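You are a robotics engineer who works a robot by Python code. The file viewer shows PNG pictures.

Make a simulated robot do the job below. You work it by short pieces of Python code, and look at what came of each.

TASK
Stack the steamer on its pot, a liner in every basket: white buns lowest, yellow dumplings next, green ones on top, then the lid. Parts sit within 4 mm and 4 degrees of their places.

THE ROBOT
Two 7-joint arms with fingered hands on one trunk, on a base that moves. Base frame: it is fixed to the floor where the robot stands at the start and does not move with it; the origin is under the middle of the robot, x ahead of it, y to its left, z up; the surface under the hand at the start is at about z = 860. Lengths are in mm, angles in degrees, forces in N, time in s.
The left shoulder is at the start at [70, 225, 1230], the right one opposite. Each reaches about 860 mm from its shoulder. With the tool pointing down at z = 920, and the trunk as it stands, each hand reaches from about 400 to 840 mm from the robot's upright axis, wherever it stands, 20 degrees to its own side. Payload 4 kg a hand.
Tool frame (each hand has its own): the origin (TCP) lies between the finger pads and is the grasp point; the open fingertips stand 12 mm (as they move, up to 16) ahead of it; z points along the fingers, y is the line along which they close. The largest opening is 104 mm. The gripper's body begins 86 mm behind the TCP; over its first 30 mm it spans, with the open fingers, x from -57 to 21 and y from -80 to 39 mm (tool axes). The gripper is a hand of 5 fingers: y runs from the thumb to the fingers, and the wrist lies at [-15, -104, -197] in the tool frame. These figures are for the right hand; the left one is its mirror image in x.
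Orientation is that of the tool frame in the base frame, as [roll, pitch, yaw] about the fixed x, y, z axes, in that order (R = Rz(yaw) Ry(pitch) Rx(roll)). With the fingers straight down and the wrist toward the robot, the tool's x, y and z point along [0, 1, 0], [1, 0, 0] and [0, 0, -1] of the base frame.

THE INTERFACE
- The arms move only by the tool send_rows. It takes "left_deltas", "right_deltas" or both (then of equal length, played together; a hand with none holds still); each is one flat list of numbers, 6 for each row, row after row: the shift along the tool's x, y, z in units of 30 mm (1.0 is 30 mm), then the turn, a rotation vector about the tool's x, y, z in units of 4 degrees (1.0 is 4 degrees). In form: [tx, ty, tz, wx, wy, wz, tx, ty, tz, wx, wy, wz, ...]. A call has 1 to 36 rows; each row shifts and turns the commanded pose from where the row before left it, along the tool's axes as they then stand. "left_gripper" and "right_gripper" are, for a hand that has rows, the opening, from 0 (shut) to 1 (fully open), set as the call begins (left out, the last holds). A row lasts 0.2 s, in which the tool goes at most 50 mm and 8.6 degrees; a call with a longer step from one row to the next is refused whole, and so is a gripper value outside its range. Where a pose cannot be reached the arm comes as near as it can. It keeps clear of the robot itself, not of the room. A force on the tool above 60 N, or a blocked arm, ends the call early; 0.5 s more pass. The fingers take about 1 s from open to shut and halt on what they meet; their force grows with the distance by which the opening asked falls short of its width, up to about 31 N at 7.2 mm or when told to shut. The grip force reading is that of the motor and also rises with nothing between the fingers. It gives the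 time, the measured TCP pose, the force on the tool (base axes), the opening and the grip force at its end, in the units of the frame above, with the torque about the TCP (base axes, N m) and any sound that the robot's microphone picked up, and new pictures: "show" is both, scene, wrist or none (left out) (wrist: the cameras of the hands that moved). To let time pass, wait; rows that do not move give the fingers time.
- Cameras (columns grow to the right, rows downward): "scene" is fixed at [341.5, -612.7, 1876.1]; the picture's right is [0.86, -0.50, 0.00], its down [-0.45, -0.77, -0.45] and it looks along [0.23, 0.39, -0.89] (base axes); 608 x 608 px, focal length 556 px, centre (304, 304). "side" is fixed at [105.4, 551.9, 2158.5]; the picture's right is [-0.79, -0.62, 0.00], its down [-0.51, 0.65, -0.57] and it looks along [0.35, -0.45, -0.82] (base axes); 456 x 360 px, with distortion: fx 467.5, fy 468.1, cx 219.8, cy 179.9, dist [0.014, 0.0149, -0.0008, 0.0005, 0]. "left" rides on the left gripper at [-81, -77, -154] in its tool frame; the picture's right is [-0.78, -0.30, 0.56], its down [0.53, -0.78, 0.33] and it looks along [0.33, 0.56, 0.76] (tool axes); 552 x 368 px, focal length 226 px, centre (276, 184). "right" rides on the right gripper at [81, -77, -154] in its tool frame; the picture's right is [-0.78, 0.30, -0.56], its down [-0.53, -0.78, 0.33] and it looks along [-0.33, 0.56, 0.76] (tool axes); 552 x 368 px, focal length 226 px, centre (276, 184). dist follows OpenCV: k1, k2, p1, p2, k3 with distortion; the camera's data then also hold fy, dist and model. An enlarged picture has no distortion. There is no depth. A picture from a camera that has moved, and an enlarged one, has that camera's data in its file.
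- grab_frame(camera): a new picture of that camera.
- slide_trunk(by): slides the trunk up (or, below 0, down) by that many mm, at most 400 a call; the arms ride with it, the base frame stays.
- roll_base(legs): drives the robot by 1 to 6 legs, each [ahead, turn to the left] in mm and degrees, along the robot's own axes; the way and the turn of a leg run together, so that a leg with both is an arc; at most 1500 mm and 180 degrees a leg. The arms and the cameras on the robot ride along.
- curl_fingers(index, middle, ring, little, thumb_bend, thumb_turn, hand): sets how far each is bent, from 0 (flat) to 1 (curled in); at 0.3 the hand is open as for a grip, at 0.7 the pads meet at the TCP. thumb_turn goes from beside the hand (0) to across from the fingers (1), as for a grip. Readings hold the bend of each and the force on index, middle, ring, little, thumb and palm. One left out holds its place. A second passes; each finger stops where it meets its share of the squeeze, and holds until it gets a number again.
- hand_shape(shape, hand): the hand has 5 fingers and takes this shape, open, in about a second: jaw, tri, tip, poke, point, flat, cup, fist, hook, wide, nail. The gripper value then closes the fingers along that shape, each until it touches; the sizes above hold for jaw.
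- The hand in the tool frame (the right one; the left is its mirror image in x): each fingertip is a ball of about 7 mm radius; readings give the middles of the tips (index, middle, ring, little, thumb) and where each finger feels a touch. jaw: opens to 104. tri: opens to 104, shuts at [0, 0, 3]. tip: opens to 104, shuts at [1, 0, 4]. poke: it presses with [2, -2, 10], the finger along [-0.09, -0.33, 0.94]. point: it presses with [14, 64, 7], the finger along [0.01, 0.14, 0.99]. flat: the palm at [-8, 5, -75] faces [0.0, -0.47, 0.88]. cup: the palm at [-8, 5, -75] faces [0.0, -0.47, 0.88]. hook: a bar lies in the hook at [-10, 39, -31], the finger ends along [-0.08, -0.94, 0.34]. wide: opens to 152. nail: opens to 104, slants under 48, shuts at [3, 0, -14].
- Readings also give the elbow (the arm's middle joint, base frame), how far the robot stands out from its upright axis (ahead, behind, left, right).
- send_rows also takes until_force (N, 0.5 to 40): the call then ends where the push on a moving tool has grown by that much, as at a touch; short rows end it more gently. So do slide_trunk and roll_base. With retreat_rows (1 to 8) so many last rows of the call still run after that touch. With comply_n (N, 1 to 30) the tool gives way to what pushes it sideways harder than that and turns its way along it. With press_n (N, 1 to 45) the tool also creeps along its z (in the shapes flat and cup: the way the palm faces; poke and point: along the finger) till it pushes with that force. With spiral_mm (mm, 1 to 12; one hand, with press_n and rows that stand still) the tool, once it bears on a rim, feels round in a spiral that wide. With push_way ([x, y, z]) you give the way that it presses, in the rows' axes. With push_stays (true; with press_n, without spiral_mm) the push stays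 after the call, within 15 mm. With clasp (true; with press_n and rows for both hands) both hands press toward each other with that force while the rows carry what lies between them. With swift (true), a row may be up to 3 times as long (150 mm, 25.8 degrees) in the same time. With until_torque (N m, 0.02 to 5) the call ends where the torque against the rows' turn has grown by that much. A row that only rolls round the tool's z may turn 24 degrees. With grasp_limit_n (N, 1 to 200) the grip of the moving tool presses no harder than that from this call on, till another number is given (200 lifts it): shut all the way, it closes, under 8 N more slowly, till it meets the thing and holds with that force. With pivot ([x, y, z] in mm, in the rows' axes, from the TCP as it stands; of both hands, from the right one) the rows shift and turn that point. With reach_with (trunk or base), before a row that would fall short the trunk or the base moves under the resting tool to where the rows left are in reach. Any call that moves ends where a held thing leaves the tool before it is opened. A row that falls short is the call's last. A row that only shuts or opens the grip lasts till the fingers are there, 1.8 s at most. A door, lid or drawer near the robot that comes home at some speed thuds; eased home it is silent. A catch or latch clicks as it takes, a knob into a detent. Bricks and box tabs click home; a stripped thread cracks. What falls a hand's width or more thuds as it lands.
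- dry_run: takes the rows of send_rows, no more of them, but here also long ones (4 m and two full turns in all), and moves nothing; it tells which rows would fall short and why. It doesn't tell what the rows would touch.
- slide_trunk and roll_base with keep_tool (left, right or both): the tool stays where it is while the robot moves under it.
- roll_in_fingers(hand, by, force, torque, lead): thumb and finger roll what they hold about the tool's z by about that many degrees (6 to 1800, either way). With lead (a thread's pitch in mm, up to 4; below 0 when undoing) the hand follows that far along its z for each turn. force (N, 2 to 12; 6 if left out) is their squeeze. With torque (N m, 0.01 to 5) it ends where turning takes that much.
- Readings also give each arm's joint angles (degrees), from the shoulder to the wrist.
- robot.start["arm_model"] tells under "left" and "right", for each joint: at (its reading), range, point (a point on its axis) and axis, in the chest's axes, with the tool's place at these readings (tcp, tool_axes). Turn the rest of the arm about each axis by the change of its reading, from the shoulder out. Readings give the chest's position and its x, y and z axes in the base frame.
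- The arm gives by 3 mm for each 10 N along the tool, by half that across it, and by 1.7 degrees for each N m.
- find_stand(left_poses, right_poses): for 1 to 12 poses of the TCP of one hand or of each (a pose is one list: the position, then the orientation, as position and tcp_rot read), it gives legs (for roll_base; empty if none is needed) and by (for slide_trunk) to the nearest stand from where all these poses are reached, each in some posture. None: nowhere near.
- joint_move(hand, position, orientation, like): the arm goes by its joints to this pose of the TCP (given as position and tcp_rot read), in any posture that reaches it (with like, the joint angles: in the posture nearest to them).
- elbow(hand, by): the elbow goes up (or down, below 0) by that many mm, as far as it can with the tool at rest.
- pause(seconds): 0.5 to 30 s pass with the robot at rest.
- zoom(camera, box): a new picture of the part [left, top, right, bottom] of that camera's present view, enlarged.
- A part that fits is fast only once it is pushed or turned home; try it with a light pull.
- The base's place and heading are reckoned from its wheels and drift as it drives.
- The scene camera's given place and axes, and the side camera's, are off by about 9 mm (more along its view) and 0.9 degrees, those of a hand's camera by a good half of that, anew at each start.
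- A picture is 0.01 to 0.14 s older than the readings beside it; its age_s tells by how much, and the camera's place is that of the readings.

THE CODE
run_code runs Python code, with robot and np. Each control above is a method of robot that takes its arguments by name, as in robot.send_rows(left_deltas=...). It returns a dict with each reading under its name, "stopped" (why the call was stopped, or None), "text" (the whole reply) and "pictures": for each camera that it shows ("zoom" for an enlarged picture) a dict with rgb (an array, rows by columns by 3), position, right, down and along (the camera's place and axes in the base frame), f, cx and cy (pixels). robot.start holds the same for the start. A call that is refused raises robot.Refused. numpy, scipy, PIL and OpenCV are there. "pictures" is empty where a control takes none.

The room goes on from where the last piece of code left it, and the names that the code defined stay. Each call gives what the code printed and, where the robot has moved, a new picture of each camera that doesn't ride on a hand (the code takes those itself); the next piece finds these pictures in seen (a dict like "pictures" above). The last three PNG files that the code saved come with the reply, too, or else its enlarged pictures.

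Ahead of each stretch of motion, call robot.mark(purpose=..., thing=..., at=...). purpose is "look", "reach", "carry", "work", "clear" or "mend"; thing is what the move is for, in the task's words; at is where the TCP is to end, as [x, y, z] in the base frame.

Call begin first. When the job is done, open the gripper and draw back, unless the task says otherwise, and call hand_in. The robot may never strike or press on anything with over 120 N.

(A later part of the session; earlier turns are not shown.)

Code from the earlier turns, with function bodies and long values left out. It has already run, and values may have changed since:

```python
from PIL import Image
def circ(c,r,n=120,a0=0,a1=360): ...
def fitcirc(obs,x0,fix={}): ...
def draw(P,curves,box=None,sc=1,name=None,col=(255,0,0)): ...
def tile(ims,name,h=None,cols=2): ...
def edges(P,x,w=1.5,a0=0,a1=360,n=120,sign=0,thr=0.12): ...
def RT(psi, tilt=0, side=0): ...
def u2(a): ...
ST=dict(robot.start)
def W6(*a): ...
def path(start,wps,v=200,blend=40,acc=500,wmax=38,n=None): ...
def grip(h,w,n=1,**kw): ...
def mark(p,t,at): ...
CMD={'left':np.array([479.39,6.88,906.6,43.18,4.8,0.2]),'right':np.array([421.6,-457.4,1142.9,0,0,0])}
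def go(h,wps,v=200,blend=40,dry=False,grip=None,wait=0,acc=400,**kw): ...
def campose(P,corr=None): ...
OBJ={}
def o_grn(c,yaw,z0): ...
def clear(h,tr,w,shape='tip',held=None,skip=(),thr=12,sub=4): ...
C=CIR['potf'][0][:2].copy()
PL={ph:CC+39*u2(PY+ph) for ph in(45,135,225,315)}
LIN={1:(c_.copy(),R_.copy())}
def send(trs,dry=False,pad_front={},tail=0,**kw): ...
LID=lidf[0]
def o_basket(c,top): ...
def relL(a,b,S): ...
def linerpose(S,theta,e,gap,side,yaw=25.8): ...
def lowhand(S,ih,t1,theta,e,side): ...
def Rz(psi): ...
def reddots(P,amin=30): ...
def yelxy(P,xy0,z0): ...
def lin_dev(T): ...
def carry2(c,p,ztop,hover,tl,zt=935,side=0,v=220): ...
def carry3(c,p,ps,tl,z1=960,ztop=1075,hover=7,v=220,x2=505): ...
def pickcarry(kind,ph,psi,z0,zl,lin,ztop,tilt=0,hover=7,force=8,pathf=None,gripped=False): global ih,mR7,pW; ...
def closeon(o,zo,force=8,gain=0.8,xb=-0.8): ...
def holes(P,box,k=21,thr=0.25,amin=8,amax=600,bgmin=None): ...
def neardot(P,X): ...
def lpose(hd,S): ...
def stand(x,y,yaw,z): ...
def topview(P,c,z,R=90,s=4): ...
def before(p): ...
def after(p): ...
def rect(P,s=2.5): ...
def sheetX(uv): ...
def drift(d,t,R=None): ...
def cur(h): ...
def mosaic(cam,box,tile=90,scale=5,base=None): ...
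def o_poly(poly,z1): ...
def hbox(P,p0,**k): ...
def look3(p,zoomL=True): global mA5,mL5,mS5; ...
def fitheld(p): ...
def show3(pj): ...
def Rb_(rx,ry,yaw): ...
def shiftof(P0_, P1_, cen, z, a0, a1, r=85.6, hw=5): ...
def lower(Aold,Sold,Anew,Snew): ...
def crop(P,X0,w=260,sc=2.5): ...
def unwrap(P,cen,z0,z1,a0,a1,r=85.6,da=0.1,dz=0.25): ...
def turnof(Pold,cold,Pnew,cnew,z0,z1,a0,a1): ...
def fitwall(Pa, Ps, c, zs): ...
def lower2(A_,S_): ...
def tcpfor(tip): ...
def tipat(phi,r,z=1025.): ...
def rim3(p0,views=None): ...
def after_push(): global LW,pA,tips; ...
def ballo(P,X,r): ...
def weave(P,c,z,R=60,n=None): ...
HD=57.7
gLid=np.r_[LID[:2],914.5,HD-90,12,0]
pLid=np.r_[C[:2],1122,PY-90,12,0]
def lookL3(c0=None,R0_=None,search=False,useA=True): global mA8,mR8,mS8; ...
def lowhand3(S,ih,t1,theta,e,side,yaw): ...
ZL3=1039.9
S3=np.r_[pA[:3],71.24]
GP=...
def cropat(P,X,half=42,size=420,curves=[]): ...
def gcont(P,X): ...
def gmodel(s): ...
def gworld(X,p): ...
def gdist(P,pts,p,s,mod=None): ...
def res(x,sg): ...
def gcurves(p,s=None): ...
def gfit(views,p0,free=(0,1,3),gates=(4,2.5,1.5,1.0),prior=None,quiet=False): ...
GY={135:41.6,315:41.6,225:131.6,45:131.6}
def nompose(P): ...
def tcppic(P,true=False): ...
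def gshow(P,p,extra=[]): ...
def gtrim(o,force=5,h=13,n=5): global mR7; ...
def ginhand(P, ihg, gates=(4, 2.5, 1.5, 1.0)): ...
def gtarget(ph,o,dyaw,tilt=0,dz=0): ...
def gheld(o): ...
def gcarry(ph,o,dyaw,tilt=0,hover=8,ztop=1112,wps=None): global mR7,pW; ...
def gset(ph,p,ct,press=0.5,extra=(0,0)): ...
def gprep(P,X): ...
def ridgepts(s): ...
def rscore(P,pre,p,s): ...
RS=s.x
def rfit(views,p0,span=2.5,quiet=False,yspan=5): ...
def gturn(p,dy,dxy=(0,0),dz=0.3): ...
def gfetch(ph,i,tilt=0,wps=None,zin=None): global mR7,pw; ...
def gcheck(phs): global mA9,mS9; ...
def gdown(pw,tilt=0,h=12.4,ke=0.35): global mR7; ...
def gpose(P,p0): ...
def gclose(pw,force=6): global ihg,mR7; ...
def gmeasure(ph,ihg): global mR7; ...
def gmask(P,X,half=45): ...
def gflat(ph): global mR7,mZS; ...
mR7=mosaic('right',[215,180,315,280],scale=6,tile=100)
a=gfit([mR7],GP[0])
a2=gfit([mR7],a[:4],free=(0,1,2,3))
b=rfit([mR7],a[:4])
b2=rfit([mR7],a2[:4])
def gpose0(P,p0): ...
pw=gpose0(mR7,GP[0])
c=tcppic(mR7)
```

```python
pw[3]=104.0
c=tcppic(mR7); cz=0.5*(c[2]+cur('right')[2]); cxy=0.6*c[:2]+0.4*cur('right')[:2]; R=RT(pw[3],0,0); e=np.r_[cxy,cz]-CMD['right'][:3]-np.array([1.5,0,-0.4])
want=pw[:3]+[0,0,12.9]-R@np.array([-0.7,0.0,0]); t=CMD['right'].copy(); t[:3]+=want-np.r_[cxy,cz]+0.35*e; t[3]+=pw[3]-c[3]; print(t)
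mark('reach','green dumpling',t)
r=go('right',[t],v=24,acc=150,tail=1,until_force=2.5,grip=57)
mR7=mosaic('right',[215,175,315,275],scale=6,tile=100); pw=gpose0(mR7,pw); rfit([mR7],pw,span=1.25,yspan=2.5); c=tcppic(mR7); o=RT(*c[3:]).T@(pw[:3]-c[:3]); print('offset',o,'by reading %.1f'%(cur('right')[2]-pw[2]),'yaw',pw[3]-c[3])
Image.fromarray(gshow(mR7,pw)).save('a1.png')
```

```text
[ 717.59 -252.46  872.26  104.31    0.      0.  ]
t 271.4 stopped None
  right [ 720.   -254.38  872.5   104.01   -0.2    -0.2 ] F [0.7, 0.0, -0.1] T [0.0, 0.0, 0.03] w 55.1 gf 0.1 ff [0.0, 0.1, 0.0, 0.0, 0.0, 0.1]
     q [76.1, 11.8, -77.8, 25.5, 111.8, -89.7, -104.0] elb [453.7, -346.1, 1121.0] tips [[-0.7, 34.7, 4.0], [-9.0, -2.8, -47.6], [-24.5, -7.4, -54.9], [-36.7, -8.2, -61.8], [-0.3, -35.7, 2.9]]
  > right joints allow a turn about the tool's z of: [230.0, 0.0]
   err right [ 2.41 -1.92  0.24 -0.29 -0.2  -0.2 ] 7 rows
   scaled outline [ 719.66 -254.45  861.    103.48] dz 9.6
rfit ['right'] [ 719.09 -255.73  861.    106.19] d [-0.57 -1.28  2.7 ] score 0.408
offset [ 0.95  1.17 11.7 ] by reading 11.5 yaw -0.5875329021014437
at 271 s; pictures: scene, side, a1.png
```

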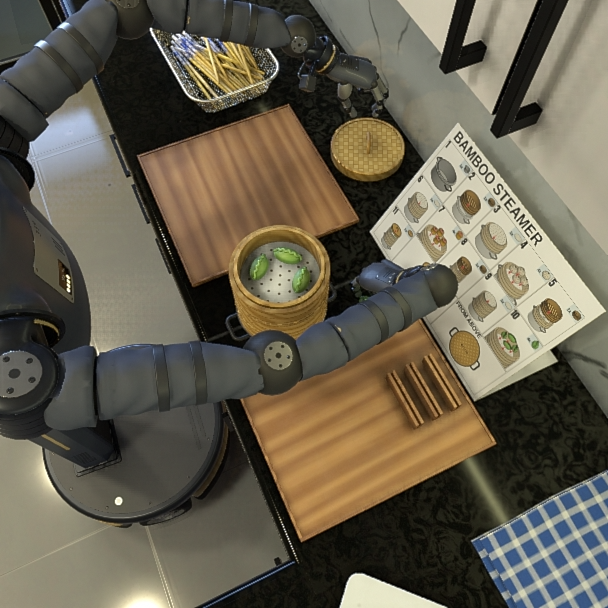

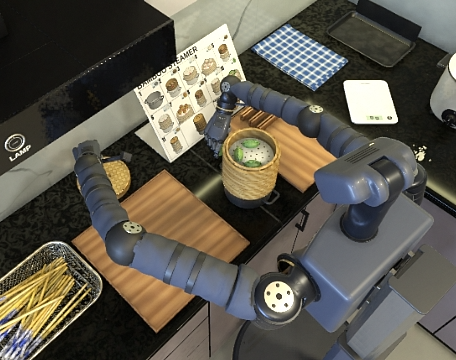

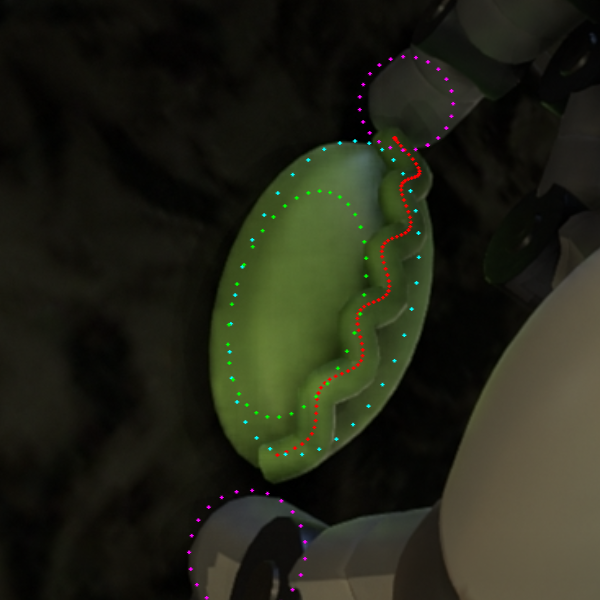

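```python
t=CMD['right']+[-1.2,-0.3,0.9,0,0,0]
r=send({'right':np.vstack([CMD['right'],t])},tail=4,right_gripper=0,grasp_limit_n=6); print(r.get('right_touch'))
mR7=mosaic('right',[215,175,315,275],scale=6,tile=100); c=tcppic(mR7); pg=gpose0(mR7,pw-np.r_[1*u2(pw[3]),0,0]); b=rfit([mR7],pg,span=1.25,yspan=3.5)
Rh=RT(*c[3:]); o=Rh.T@(pg[:3]-c[:3]); print('offset',o,'yaw',pg[3]-c[3],b[3]-c[3], 'ridge offset',Rh.T@(b[:3]-c[:3]))
Image.fromarray(gshow(mR7,pg)).save('a2.png')
```

```text
t 272.9 stopped None
  right [ 719.5  -252.98  874.7   104.01   -0.2    -0.2 ] F [1.6, 1.2, 0.4] T [-0.02, -0.03, -0.01] w 41.3 gf 5.1 ff [4.1, 0.1, 0.1, 0.0, 4.2, 0.1]
     q [76.0, 12.5, -77.7, 26.8, 111.9, -89.5, -103.4] elb [451.7, -348.0, 1121.2] tips [[1.4, 26.8, 3.5], [-9.4, -3.5, -53.6], [-24.4, -6.7, -60.1], [-36.3, -6.5, -66.1], [-0.1, -29.3, 2.7]]
  > right joints allow a turn about the tool's z of: [230.0, 0.0]
   err right [ 3.11 -0.22  1.54 -0.29 -0.2  -0.2 ] 5 rows
[[2.0, 22.8, 6.0], None, None, None, [1.5, -23.9, 6.1]]
   scaled outline [ 718.99 -254.62  861.    102.52] dz 8.3
rfit ['right'] [ 719.69 -255.83  861.    100.44] d [ 0.7  -1.21 -2.08] score 0.278
offset [ 0.44 -0.02 13.19] yaw -1.5874186690300292 -3.669378109900947 ridge offset [ 0.06 -1.36 13.2 ]
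at 273 s; pictures: scene, side, a2.png
```

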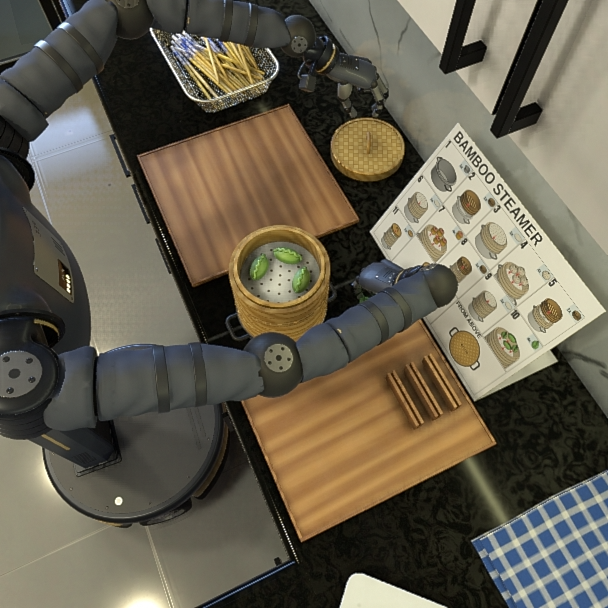

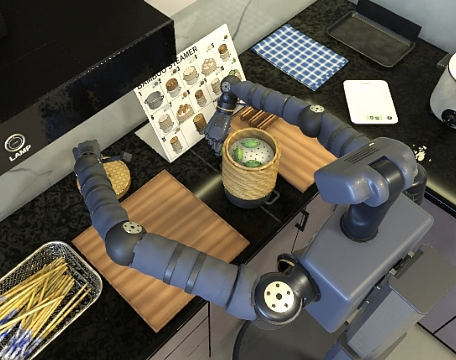

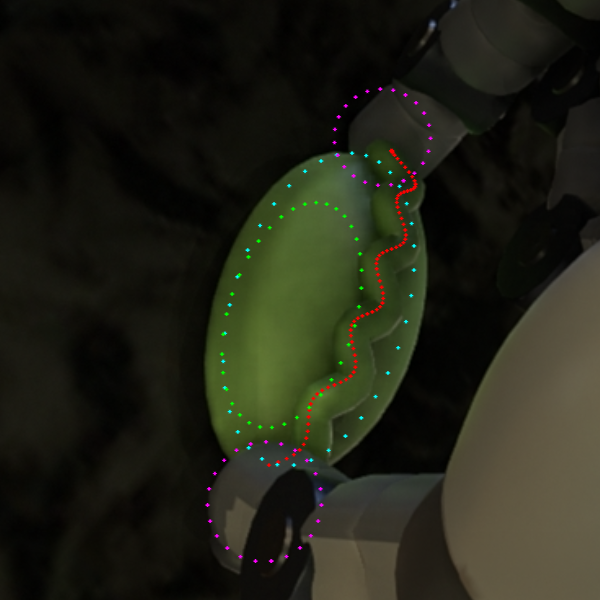

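```python
OBJ.pop('G0',None)
o=np.array([0.3,-0.7,13.3]); ihg=(o,Rh.T@Rz(c[3]+1.5)); WR=53
if gcarry(225,o+[-0.3,-0.3,0],1.5,0):
    p_,ct=gmeasure(225,ihg)
```

```text
clear right : S3~index 2.3@14.0/14
clear right : S3~index -0.3@0.0/1; g135~index 7.3@0.0/1; g315~thumb 6.8@0.0/1
15 rows: every row is in reach
t 276.2 stopped None
  right [ 521.46 -212.58 1059.9   129.51   -0.3    -0.4 ] F [1.4, -1.1, -0.9] T [0.0, 0.0, 0.05] w 39.7 gf 5.1 ff [3.5, 0.0, 0.1, 0.0, 3.6, 0.1]
     q [85.1, 39.8, -72.3, 96.6, 124.5, -97.9, -76.4] elb [373.4, -482.5, 1181.9] tips [[0.3, 27.3, 3.7], [-7.8, -2.7, -55.5], [-25.1, -5.6, -61.8], [-35.7, -6.5, -68.4], [-0.1, -29.3, 2.7]]
  > right joints allow a turn about the tool's z of: [230.0, -110.0]
   err right [ 0.38 -0.7  -2.3  -0.59 -0.3  -0.4 ] 15 rows
[[1.3, 22.6, 6.3], None, None, None, [1.1, -23.8, 5.9]]
holes 2 rms 0.27 true-read [-1.32  1.18  0.68]
true tcp [ 518.87 -211.73 1059.88  129.62   -0.53   -0.36] minus cmd [-2.22  0.15 -2.32 -0.48 -0.53 -0.36]
gfit ['right'] [ 519.89 -212.76 1046.59  127.56    0.      0.  ] ['223/288'] rms 0.46
rfit ['right'] [ 519.12 -213.25 1046.59  131.52] d [-0.1  -0.75  0.4 ] score 0.552
as gripped [ 519.22 -212.5  1046.59  131.12]  ridge-outline across 0.9
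centre - place [-3.17 -1.18] height 6.7 yaw err -1.5
at 276 s; pictures: scene, side, a1.png
```

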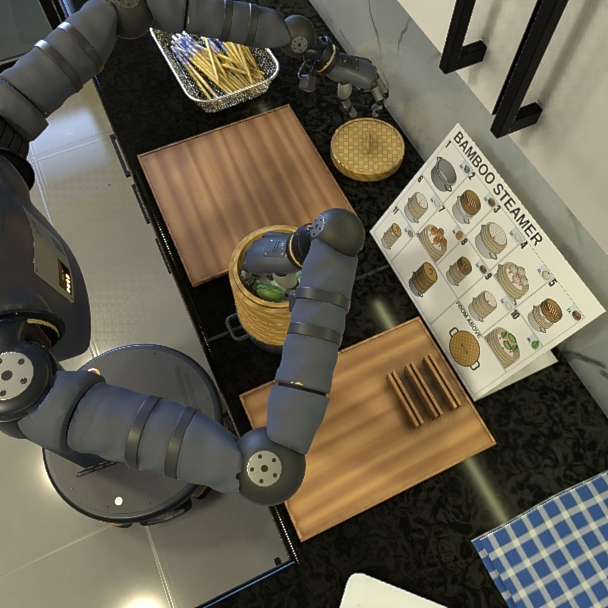

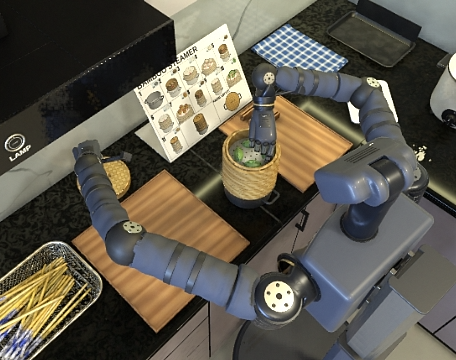

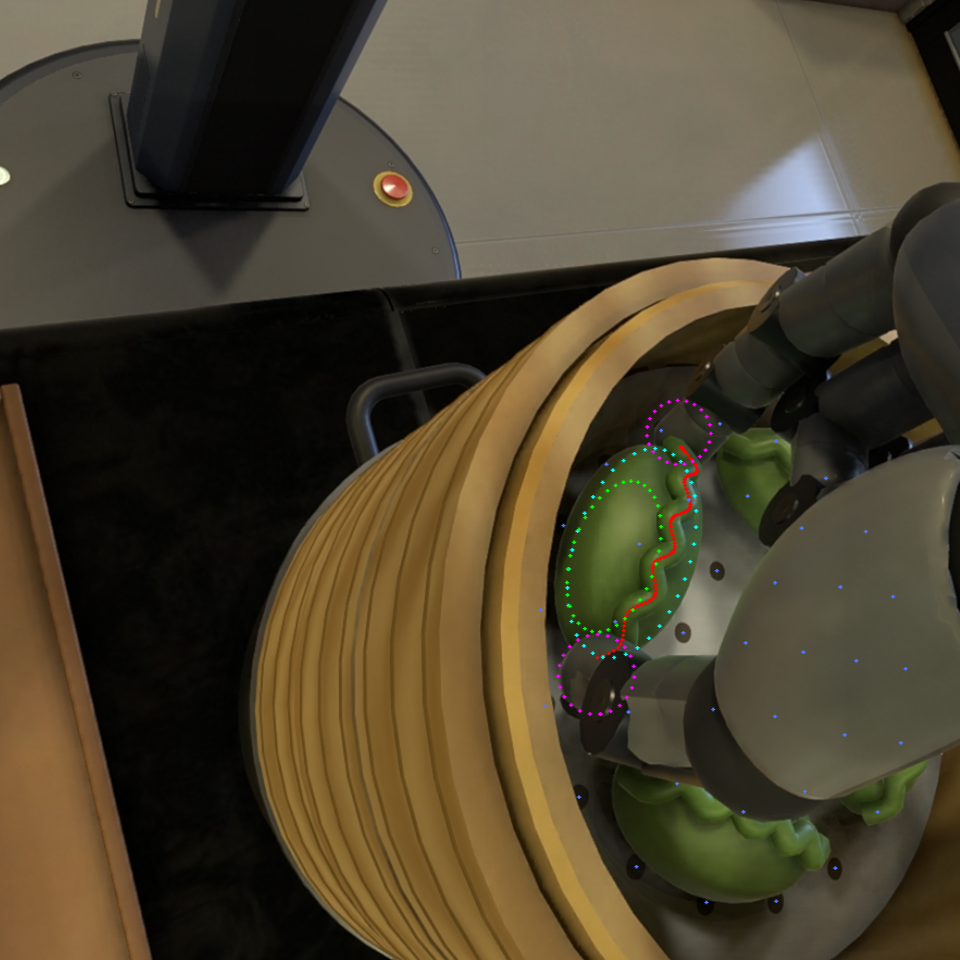

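```python
mZS=mosaic('side',[220,120,285,185],scale=12,tile=45); mZA=mosaic('scene',[230,235,330,335],scale=8,tile=60)
p0=np.r_[p_[:3],131]
a=rfit([mZA],p0); s_=rfit([mZS],p0)
tile([cropat(P,p0[:3]+[0,0,12],curves=[gworld(ridgepts(RS)[::2],a),gcurves(a)[1]],size=560) for P in (mZS,mZA)],'a1.png',cols=2)
```

```text
rfit ['scene'] [ 519.23 -213.8  1046.59  131.26] d [-0.32 -1.17  0.26] score 0.598
rfit ['side'] [ 529.28 -202.13 1046.59  153.89] d [ 9.72 10.5  22.89] score 0.040
at 276 s; pictures: a1.png
```

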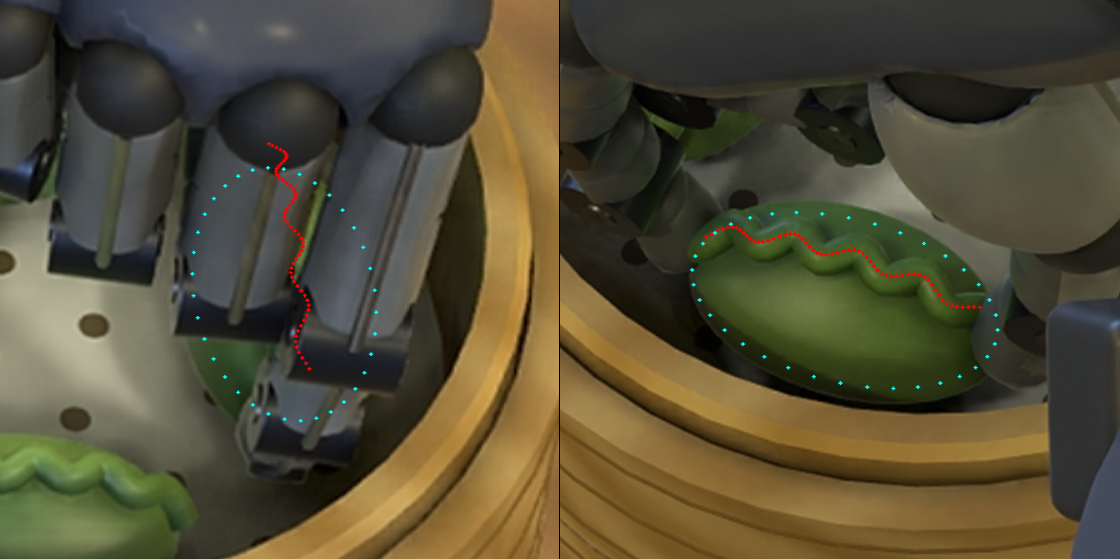

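```python
p_[:2]=[519.4,-213.0]; p_[3]=130.7
gset(225,p_,ct,press=0.2,extra=(0.2,-0.1))
pf_=gflat(225)
```

```text
t 277.1 stopped None
  right [ 524.87 -209.99 1055.1   130.61   -0.4    -0.4 ] F [0.3, 0.0, 0.5] T [0.01, 0.01, 0.02] w 39.4 gf 5.2 ff [3.8, 0.0, 0.0, 0.0, 3.8, 0.0]
     q [84.6, 38.8, -72.5, 95.6, 124.0, -98.3, -77.6] elb [377.0, -478.7, 1175.3] tips [[0.3, 27.3, 3.7], [-7.8, -2.7, -55.5], [-25.1, -5.6, -61.8], [-35.7, -6.5, -68.4], [-2.1, -29.4, 2.7]]
  > right joints allow a turn about the tool's z of: [230.0, -110.0]
   err right [ 1.15  0.56  0.24 -0.39 -0.4  -0.4 ] 4 rows
[[1.6, 21.4, 6.0], None, None, None, [-0.5, -23.4, 6.6]]
holes 1 rms 0.01 true-read [-2.79  0.97  0.7 ]
gfit ['right'] [ 523.96 -209.54 1039.9   129.98    0.      0.  ] ['240/273'] rms 0.37
rfit ['right'] [ 523.49 -209.91 1039.9   134.31] d [0.77 1.54 2.71] score 0.575
rfit ['side'] [ 518.39 -208.92 1039.9   138.12] d [-4.34  2.52  6.52] score 0.012
rfit ['scene'] [ 523.82 -210.65 1039.9   133.67] d [1.09 0.8  2.07] score 0.617
tcp height 13.9 on the liner: off [1.   1.72] yaw err vs pot 1.3
at 277 s; pictures: scene, side, a1.png
```

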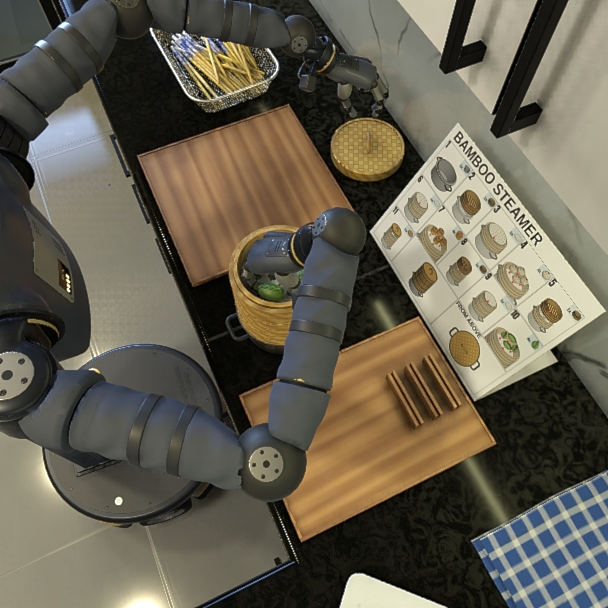

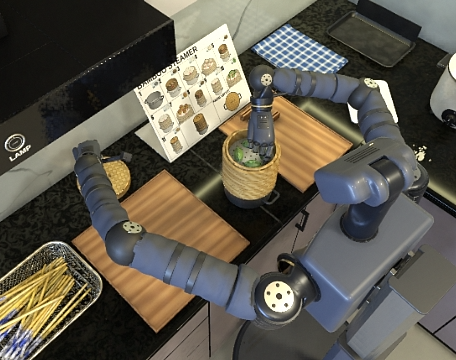

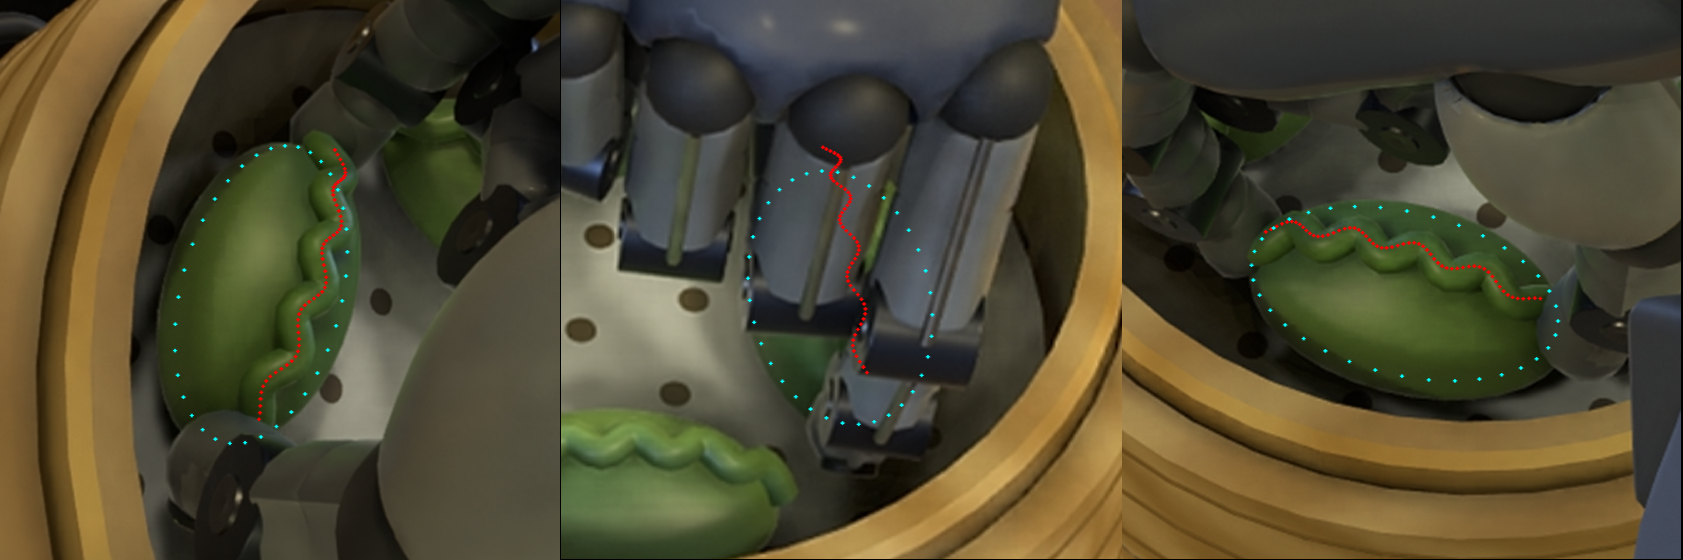

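```python
gturn(pf_,-1.4,dxy=(-0.7,-0.8),dz=-0.4)
pf_=gflat(225)
```

```text
t 278.4 stopped None
  right [ 523.67 -210.98 1054.3   129.31   -0.3    -0.4 ] F [0.9, 0.3, 3.4] T [-0.01, 0.01, -0.02] w 39.4 gf 5.2 ff [4.7, 0.0, 0.0, 0.0, 4.5, 0.1]
     q [84.4, 39.4, -72.4, 96.3, 123.9, -97.5, -76.6] elb [373.4, -480.1, 1175.5] tips [[0.3, 27.3, 3.7], [-7.8, -2.7, -55.5], [-25.1, -5.6, -61.8], [-35.7, -6.5, -68.4], [-0.5, -28.8, 3.4]]
  > right joints allow a turn about the tool's z of: [260.0, -110.0]
   err right [ 0.64  0.33 -0.16 -0.29 -0.3  -0.4 ] 4 rows
holes 2 rms 0.24 true-read [-2.28  1.26 -0.2 ]
gfit ['right'] [ 522.37 -210.24 1039.9   127.05    0.      0.  ] ['238/278'] rms 0.45
rfit ['right'] [ 521.65 -210.58 1039.9   131.05] d [-1.08  0.86 -0.55] score 0.590
rfit ['side'] [ 532.06 -201.76 1039.9   149.51] d [ 9.33  9.69 17.91] score 0.045
rfit ['scene'] [ 521.94 -211.44 1039.9   130.79] d [-0.78  0.01 -0.81] score 0.610
tcp height 14.6 on the liner: off [-0.72  1.03] yaw err vs pot -1.7
at 278 s; pictures: scene, side, a1.png
```

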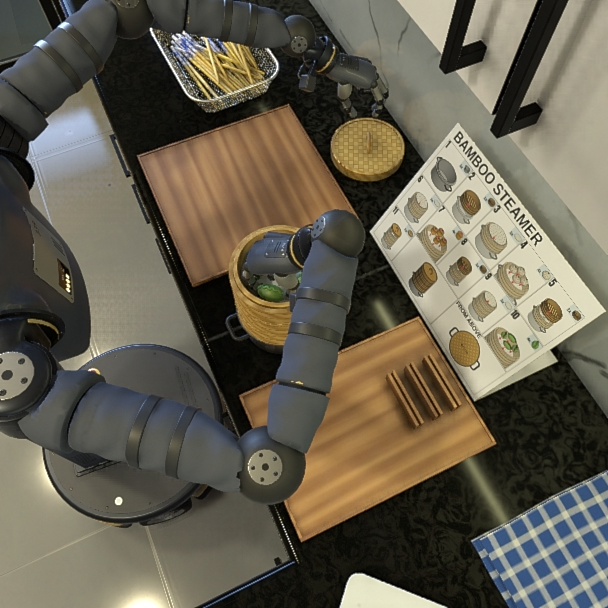

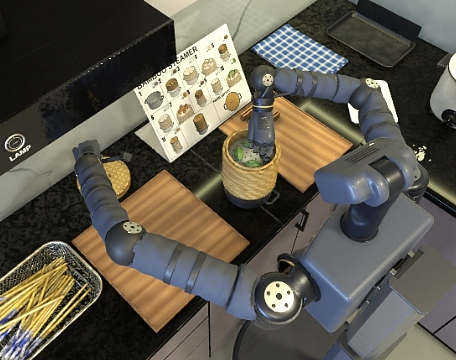

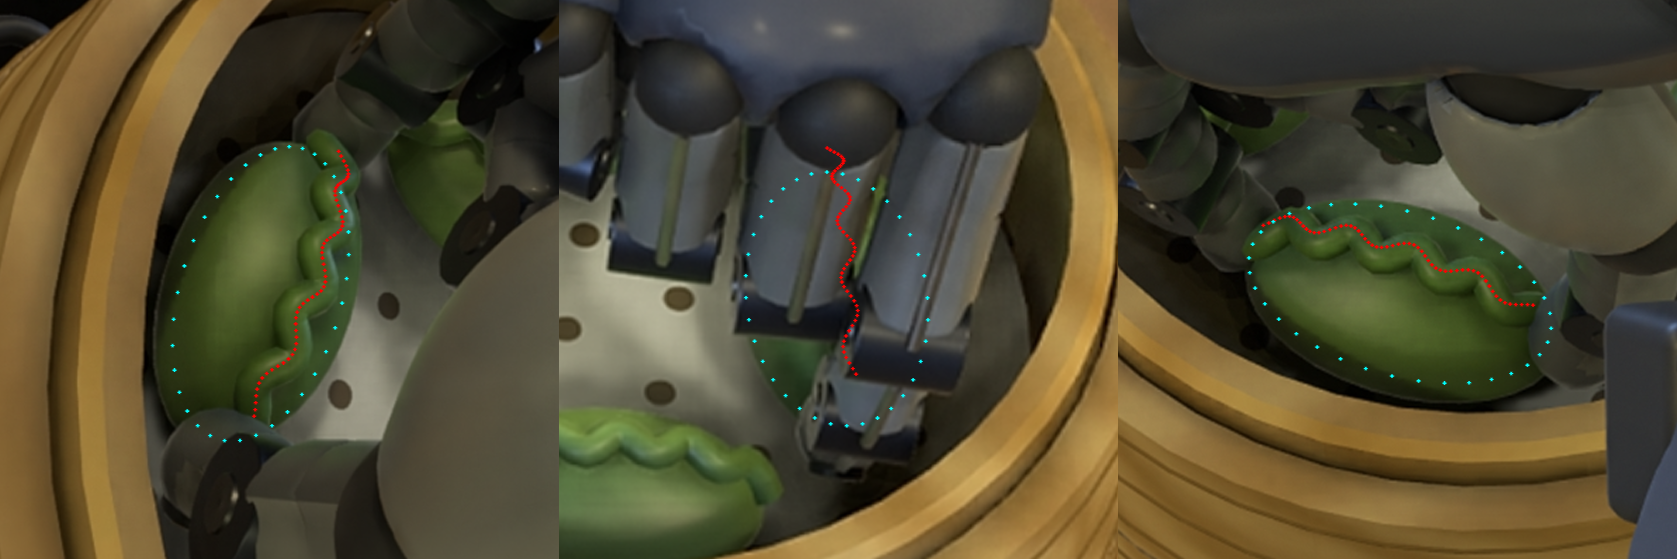

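```python
print(LID,HD,gLid,pLid,S3,cur('left'),CMD['left'],ST['left_fingertips'],ST['left_width'])
mL=mosaic('left',[150,70,390,310],scale=4,tile=120)
Image.fromarray(mL['rgb']).save('a1.png')
```

```text
[939.96  92.9  884.92  86.18] 57.7 [939.96  92.9  914.5  -32.3   12.     0.  ] [ 551.25 -185.89 1122.    -94.2    12.      0.  ] [ 552.82 -185.87 1076.9    71.24] [923.53 100.82 989.2  -32.74  12.5   -0.2 ] [921.37 104.65 989.5  -32.3   12.     0.  ] [[-9.6, 22.5, 4.2], [9.4, 23.4, 4.4], [24.0, -7.2, -54.6], [36.1, -9.3, -61.3], [0.2, -24.1, 2.9]] 31.9
at 278 s; pictures: a1.png
```

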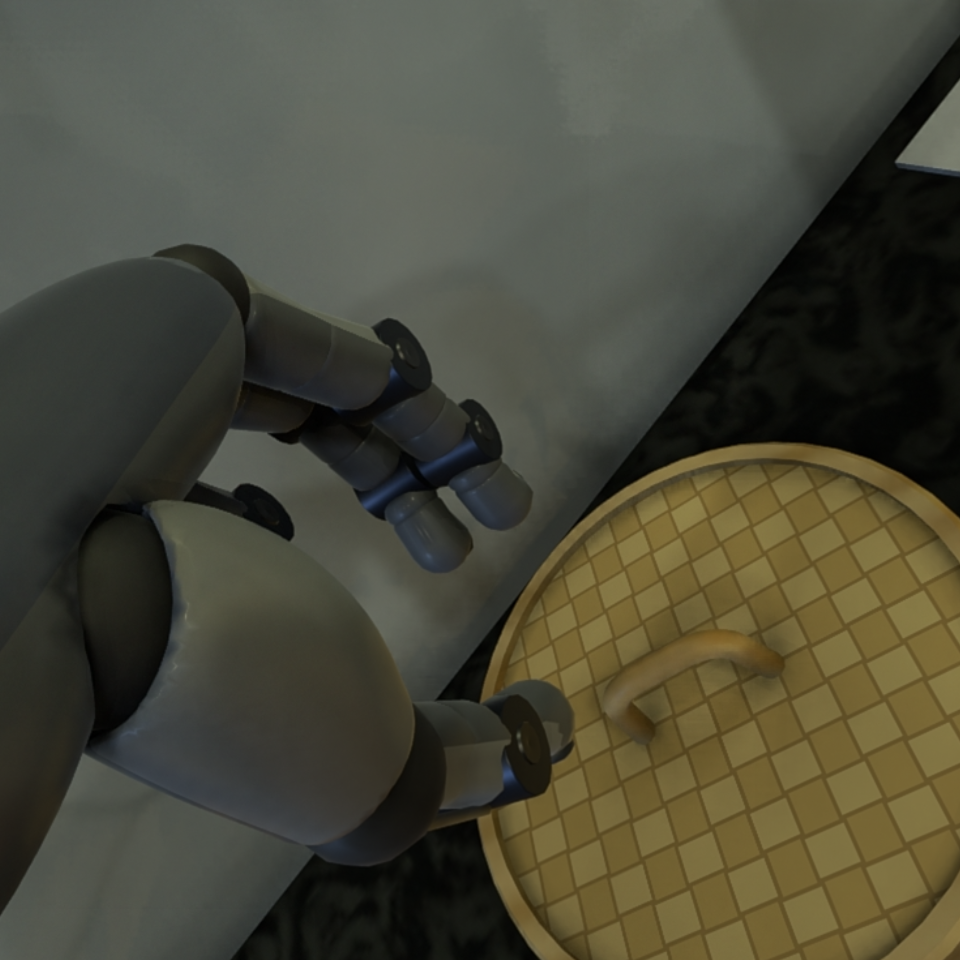

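```python
mL=mosaic('left',[240,150,460,368],scale=4,tile=110)
def lidfit(views,x0,fix={2:884.92,3:86.18},ws=(4,2.5,1.3,.8)):
    x=np.array(x0,float)
    for w in ws:
        E=[(P,edges(P,x,w)) for P in views]; x,rr=fitcirc(E,x,fix)
    print('lid',x,'rms %.2f'%rr,[len(e) for _,e in E]); return x
xl=lidfit([mL],LID); print('weave',weave(mL,xl,882), tcppic(mL), cur('left'))
hp=lambda c,hd,z0: np.array([np.r_[c[:2]+s*u2(hd),z0+27.5] for s in np.linspace(-10,10,7)])
Image.fromarray(draw(mL,[circ(xl,86.18,120),hp(xl,HD,884.9)])).save('a1.png')
Image.fromarray(topview(mL,xl,882,R=95,s=4)).save('a2.png')
```

```text
lid [940.11  91.3  884.92  86.18] rms 0.16 [111]
weave 57.6 [923.64 101.59 989.63 -32.7   12.56  -0.21] [923.53 100.82 989.2  -32.74  12.5   -0.2 ]
at 278 s; pictures: a1.png, a2.png
```

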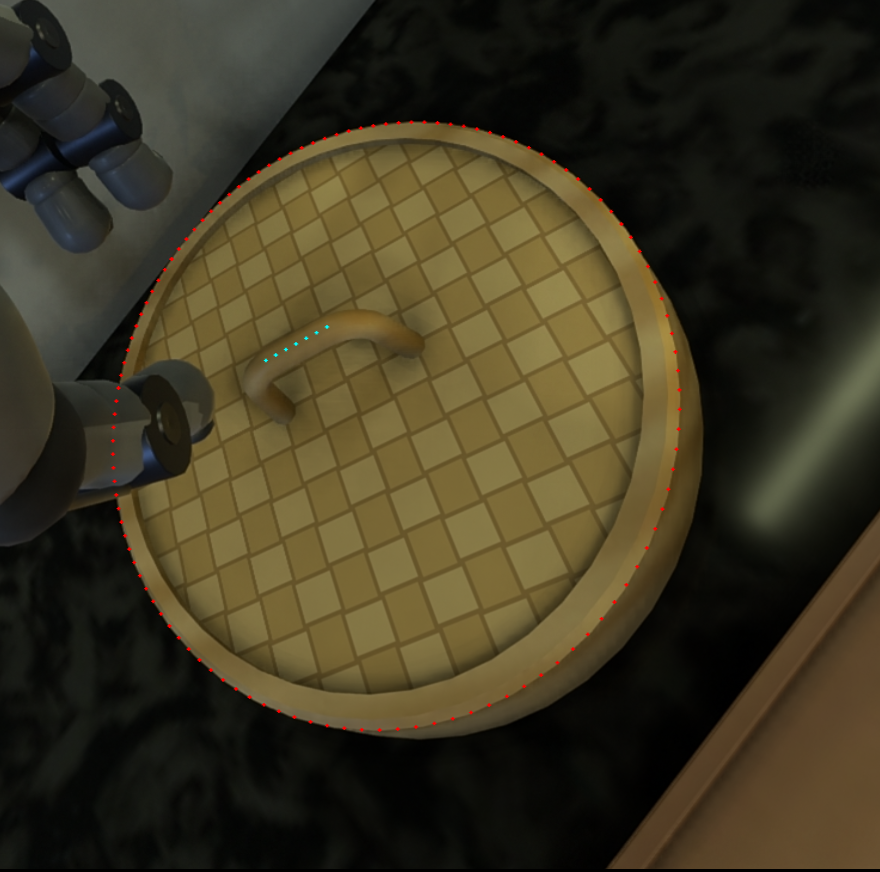

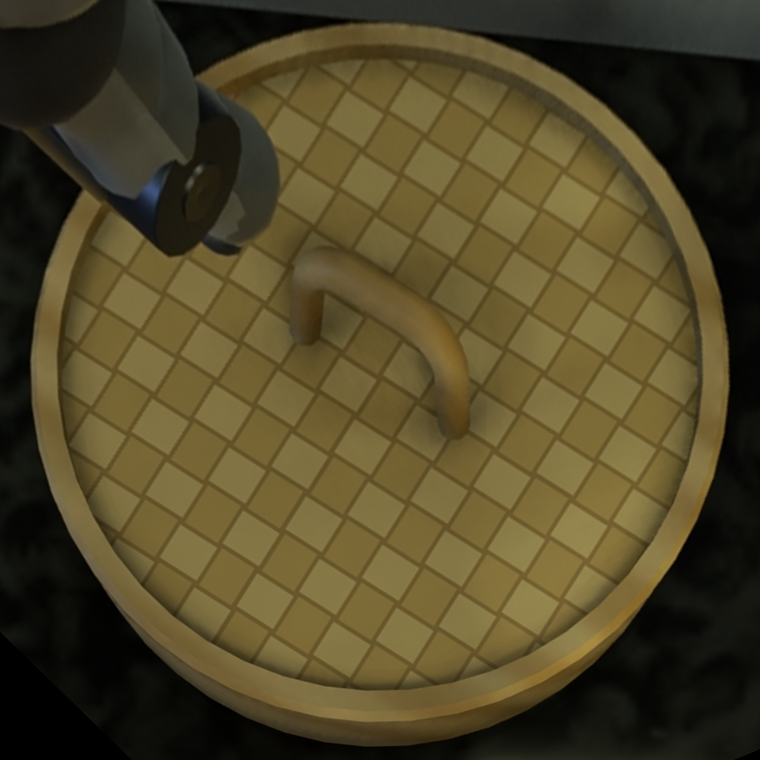

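```python
OBJ['g225']=o_grn(PL[225],GY[225],ZL3); c=CMD['right']
restR=np.array([600,-500,1090,55,0,0.])
trR=path(c,[np.r_[c[:2],1125,c[3:]],restR],v=[130,230],blend=[25,0],acc=420)
eL=np.array([2.0,-3.2,0.0]); gL=np.r_[xl[:2]-0.6*u2(-32.3),914.6,HD-90+0.4,11.6,0]; gLc=gL-np.r_[eL,0,0,0]
trL=path(CMD['left'],[gLc+[0,0,28,0,0,0],gLc],v=[90,40],blend=[15,0],acc=200)
clear('right',trR[2:],53,thr=9); clear('left',trL+np.r_[eL,0,0,0],32,shape='tri',thr=14)
d=send({'right':trR,'left':trL},dry=True); print(len(trR),len(trL))
if 'every row' in d['text']:
    mark('clear','green dumpling',restR); grip('right',53)
    mark('reach','lid',gL); r=send({'right':trR,'left':trL})
    GR=gcheck([135,315,45,225])
    mL=mosaic('left',[200,100,460,368],scale=4,tile=130); xl=lidfit([mL],xl); print('weave',weave(mL,xl,882), tcppic(mL), cur('left'))
    c=tcppic(mL); print('apex in tool',RT(*c[3:]).T@(np.r_[xl[:2],912.4]-c[:3]))
    Image.fromarray(draw(mL,[circ(xl,86.18,120),hp(xl,HD,884.9)])).save('a1.png')
```

```text
clear right : ok
clear left : ok
14 rows: every row is in reach
15 9
t 279.9 stopped None
  right [ 522.97 -211.08 1052.9   129.31   -0.4    -0.3 ] F [0.7, 0.1, 0.6] T [0.03, -0.02, 0.03] w 53.2 gf 0.2 ff [0.1, 0.0, 0.0, 0.0, 0.0, 0.0]
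     q [84.3, 39.4, -72.5, 96.3, 123.8, -97.5, -76.6] elb [374.7, -482.9, 1175.2] tips [[0.1, 34.5, 3.9], [-7.5, -4.1, -47.6], [-24.6, -8.0, -56.1], [-37.3, -7.9, -62.0], [-0.2, -34.3, 3.1]]
  > right joints allow a turn about the tool's z of: [260.0, -110.0]
t 283.3 stopped None
  right [ 599.23 -501.7  1089.8    54.52    0.2    -0.2 ] F [0.5, 0.1, 0.1] T [0.01, -0.01, 0.02] w 53.2 gf 0.0 ff [0.0, 0.0, 0.1, 0.0, 0.1, 0.0]
     q [87.3, 64.0, -69.1, 72.0, 113.8, -85.6, -54.6] elb [253.1, -555.7, 1198.0] tips [[0.1, 34.5, 3.9], [-7.5, -4.1, -47.6], [-24.5, -8.0, -54.5], [-37.3, -7.9, -62.0], [-0.2, -34.3, 3.1]]
  left [940.71  90.5  915.   -32.34  12.3   -0.2 ] F [0.1, 0.6, 0.6] T [-0.04, 0.0, -0.02] w 31.9 gf 0.0 ff [0.0, 0.2, 0.0, 0.0, 0.0, 0.0]
     q [88.5, 26.9, -117.0, 42.3, 129.9, -23.1, -24.5] elb [547.3, 274.8, 1180.0] tips [[-9.6, 22.5, 4.2], [9.4, 23.4, 4.4], [24.0, -7.2, -54.6], [36.1, -9.3, -61.3], [0.2, -24.1, 2.9]]
  > left joints allow a turn about the tool's z of: [20.0, 0.0]
  > right joints allow a turn about the tool's z of: [220.0, -50.0]
   err right [-0.77 -1.7  -0.2  -0.48  0.2  -0.2 ] 14 rows
   err left [ 3.11 -4.33  0.4  -0.44  0.7  -0.2 ] 14 rows
135 from the pot-based place [ 1.86 -0.66] yaw err -1.2 (scene -1.1 side -1.3) [0.39 0.16]
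315 from the pot-based place [ 0.82 -0.42] yaw err 1.4 (scene 1.8 side 0.4) [0.32 0.35]
45 from the pot-based place [ 1.15 -0.56] yaw err -1.7 (scene -1.1 side -2.4) [-0.51  0.57]
225 from the pot-based place [0.49 0.28] yaw err -0.4 (scene -0.2 side -0.6) [-0.61  0.5 ]
lid [939.57  90.74 884.92  86.18] rms 0.36 [100]
weave 57.6 [940.17  90.66 915.65 -32.35  12.16  -0.3 ] [940.71  90.5  915.   -32.34  12.3   -0.2 ]
apex in tool [-0.24 -1.22  3.07]
at 283 s; pictures: scene, side, a2.png, a1.png
```

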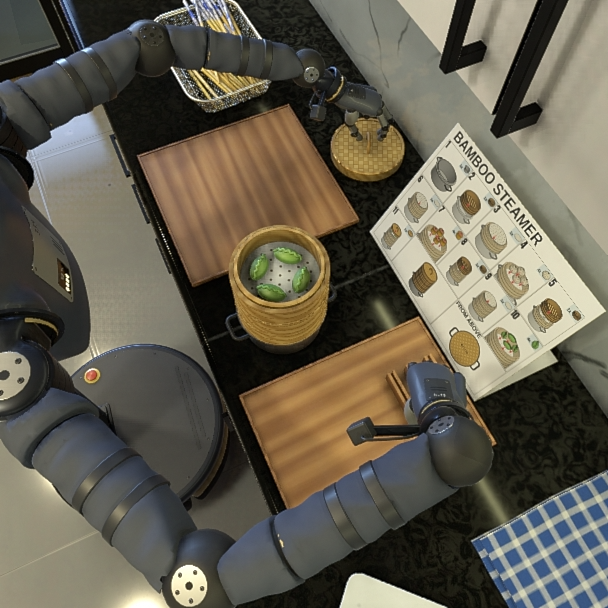

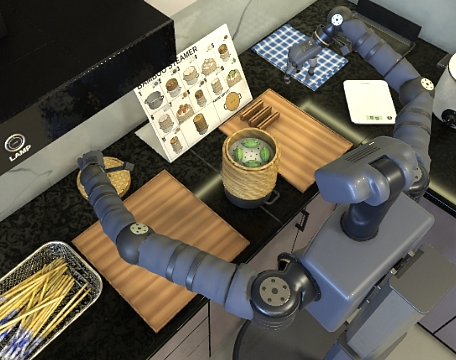

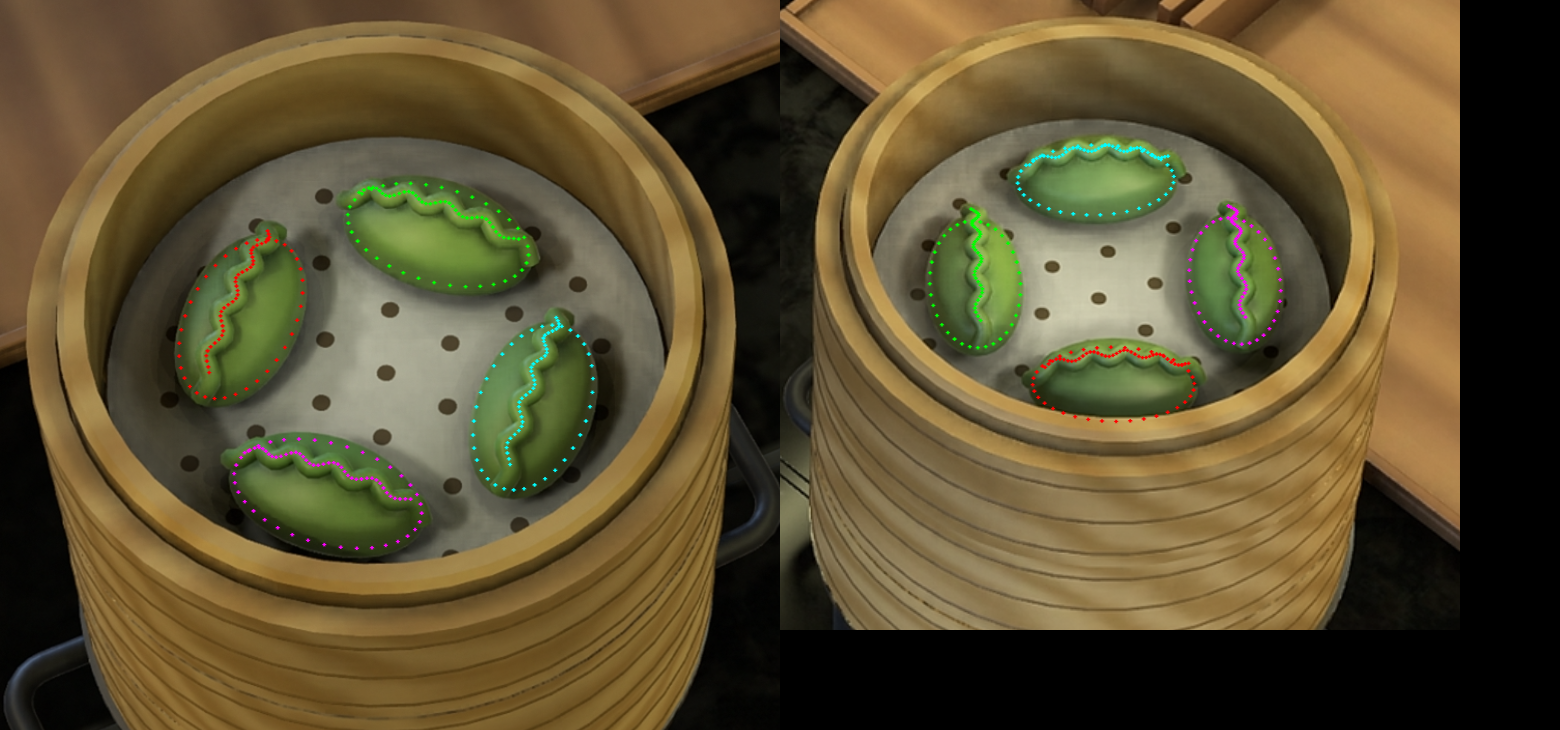

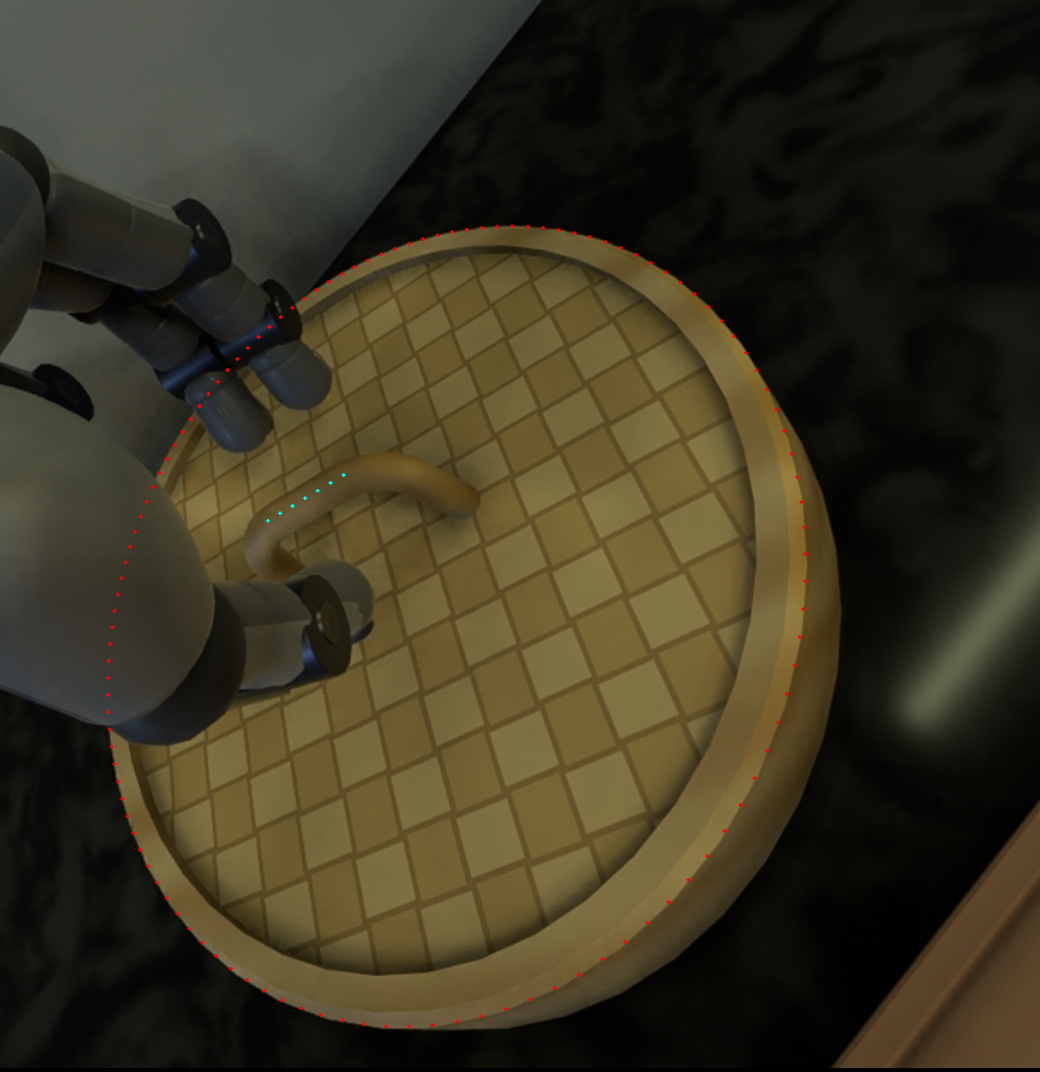

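```python
mZA=mosaic('scene',[240,235,320,315],scale=10,tile=80); mZS=mosaic('side',[226,132,274,174],scale=16,tile=48)
mZR=mosaic('right',[130,10,330,210],scale=5,tile=100)
ims=[]
for ph in (135,315,45,225):
    p0=GR[ph]; print(ph,'pot-based %.1f'%(GY[ph]-.8))
    a=gfit([mZA],p0,quiet=True); s_=gfit([mZS],p0,quiet=True); j=gfit([mZA,mZS],p0,quiet=True); ra=rfit([mZA],p0,quiet=True); rs=rfit([mZS],p0,quiet=True)
    print('   outline scene %.1f side %.1f both %.1f | ridge scene %.1f side %.1f'%(a[3],s_[3],j[3],ra[3],rs[3]))
Image.fromarray(np.hstack([topview(mZA,C,ZL3+14,R=66,s=7),topview(mZS,C,ZL3+14,R=66,s=7)])).save('a1.png')
Image.fromarray(mZR['rgb']).save('a2.png')
print(LIN[3])
```

```text
135 pot-based 40.8
   outline scene 40.0 side 39.8 both 39.9 | ridge scene 39.9 side 40.4
315 pot-based 40.8
   outline scene 42.2 side 42.3 both 42.2 | ridge scene 42.6 side 41.2
45 pot-based 130.8
   outline scene 128.7 side 128.6 both 128.6 | ridge scene 129.9 side 128.7
225 pot-based 130.8
   outline scene 129.1 side 129.1 both 129.1 | ridge scene 130.7 side 129.8
(array([ 552.98, -184.98, 1038.04]), array([[-1.  , -0.  ,  0.04],
       [ 0.04, -0.  ,  1.  ],
       [-0.  ,  1.  ,  0.  ]]))
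at 283 s; pictures: a1.png, a2.png
```

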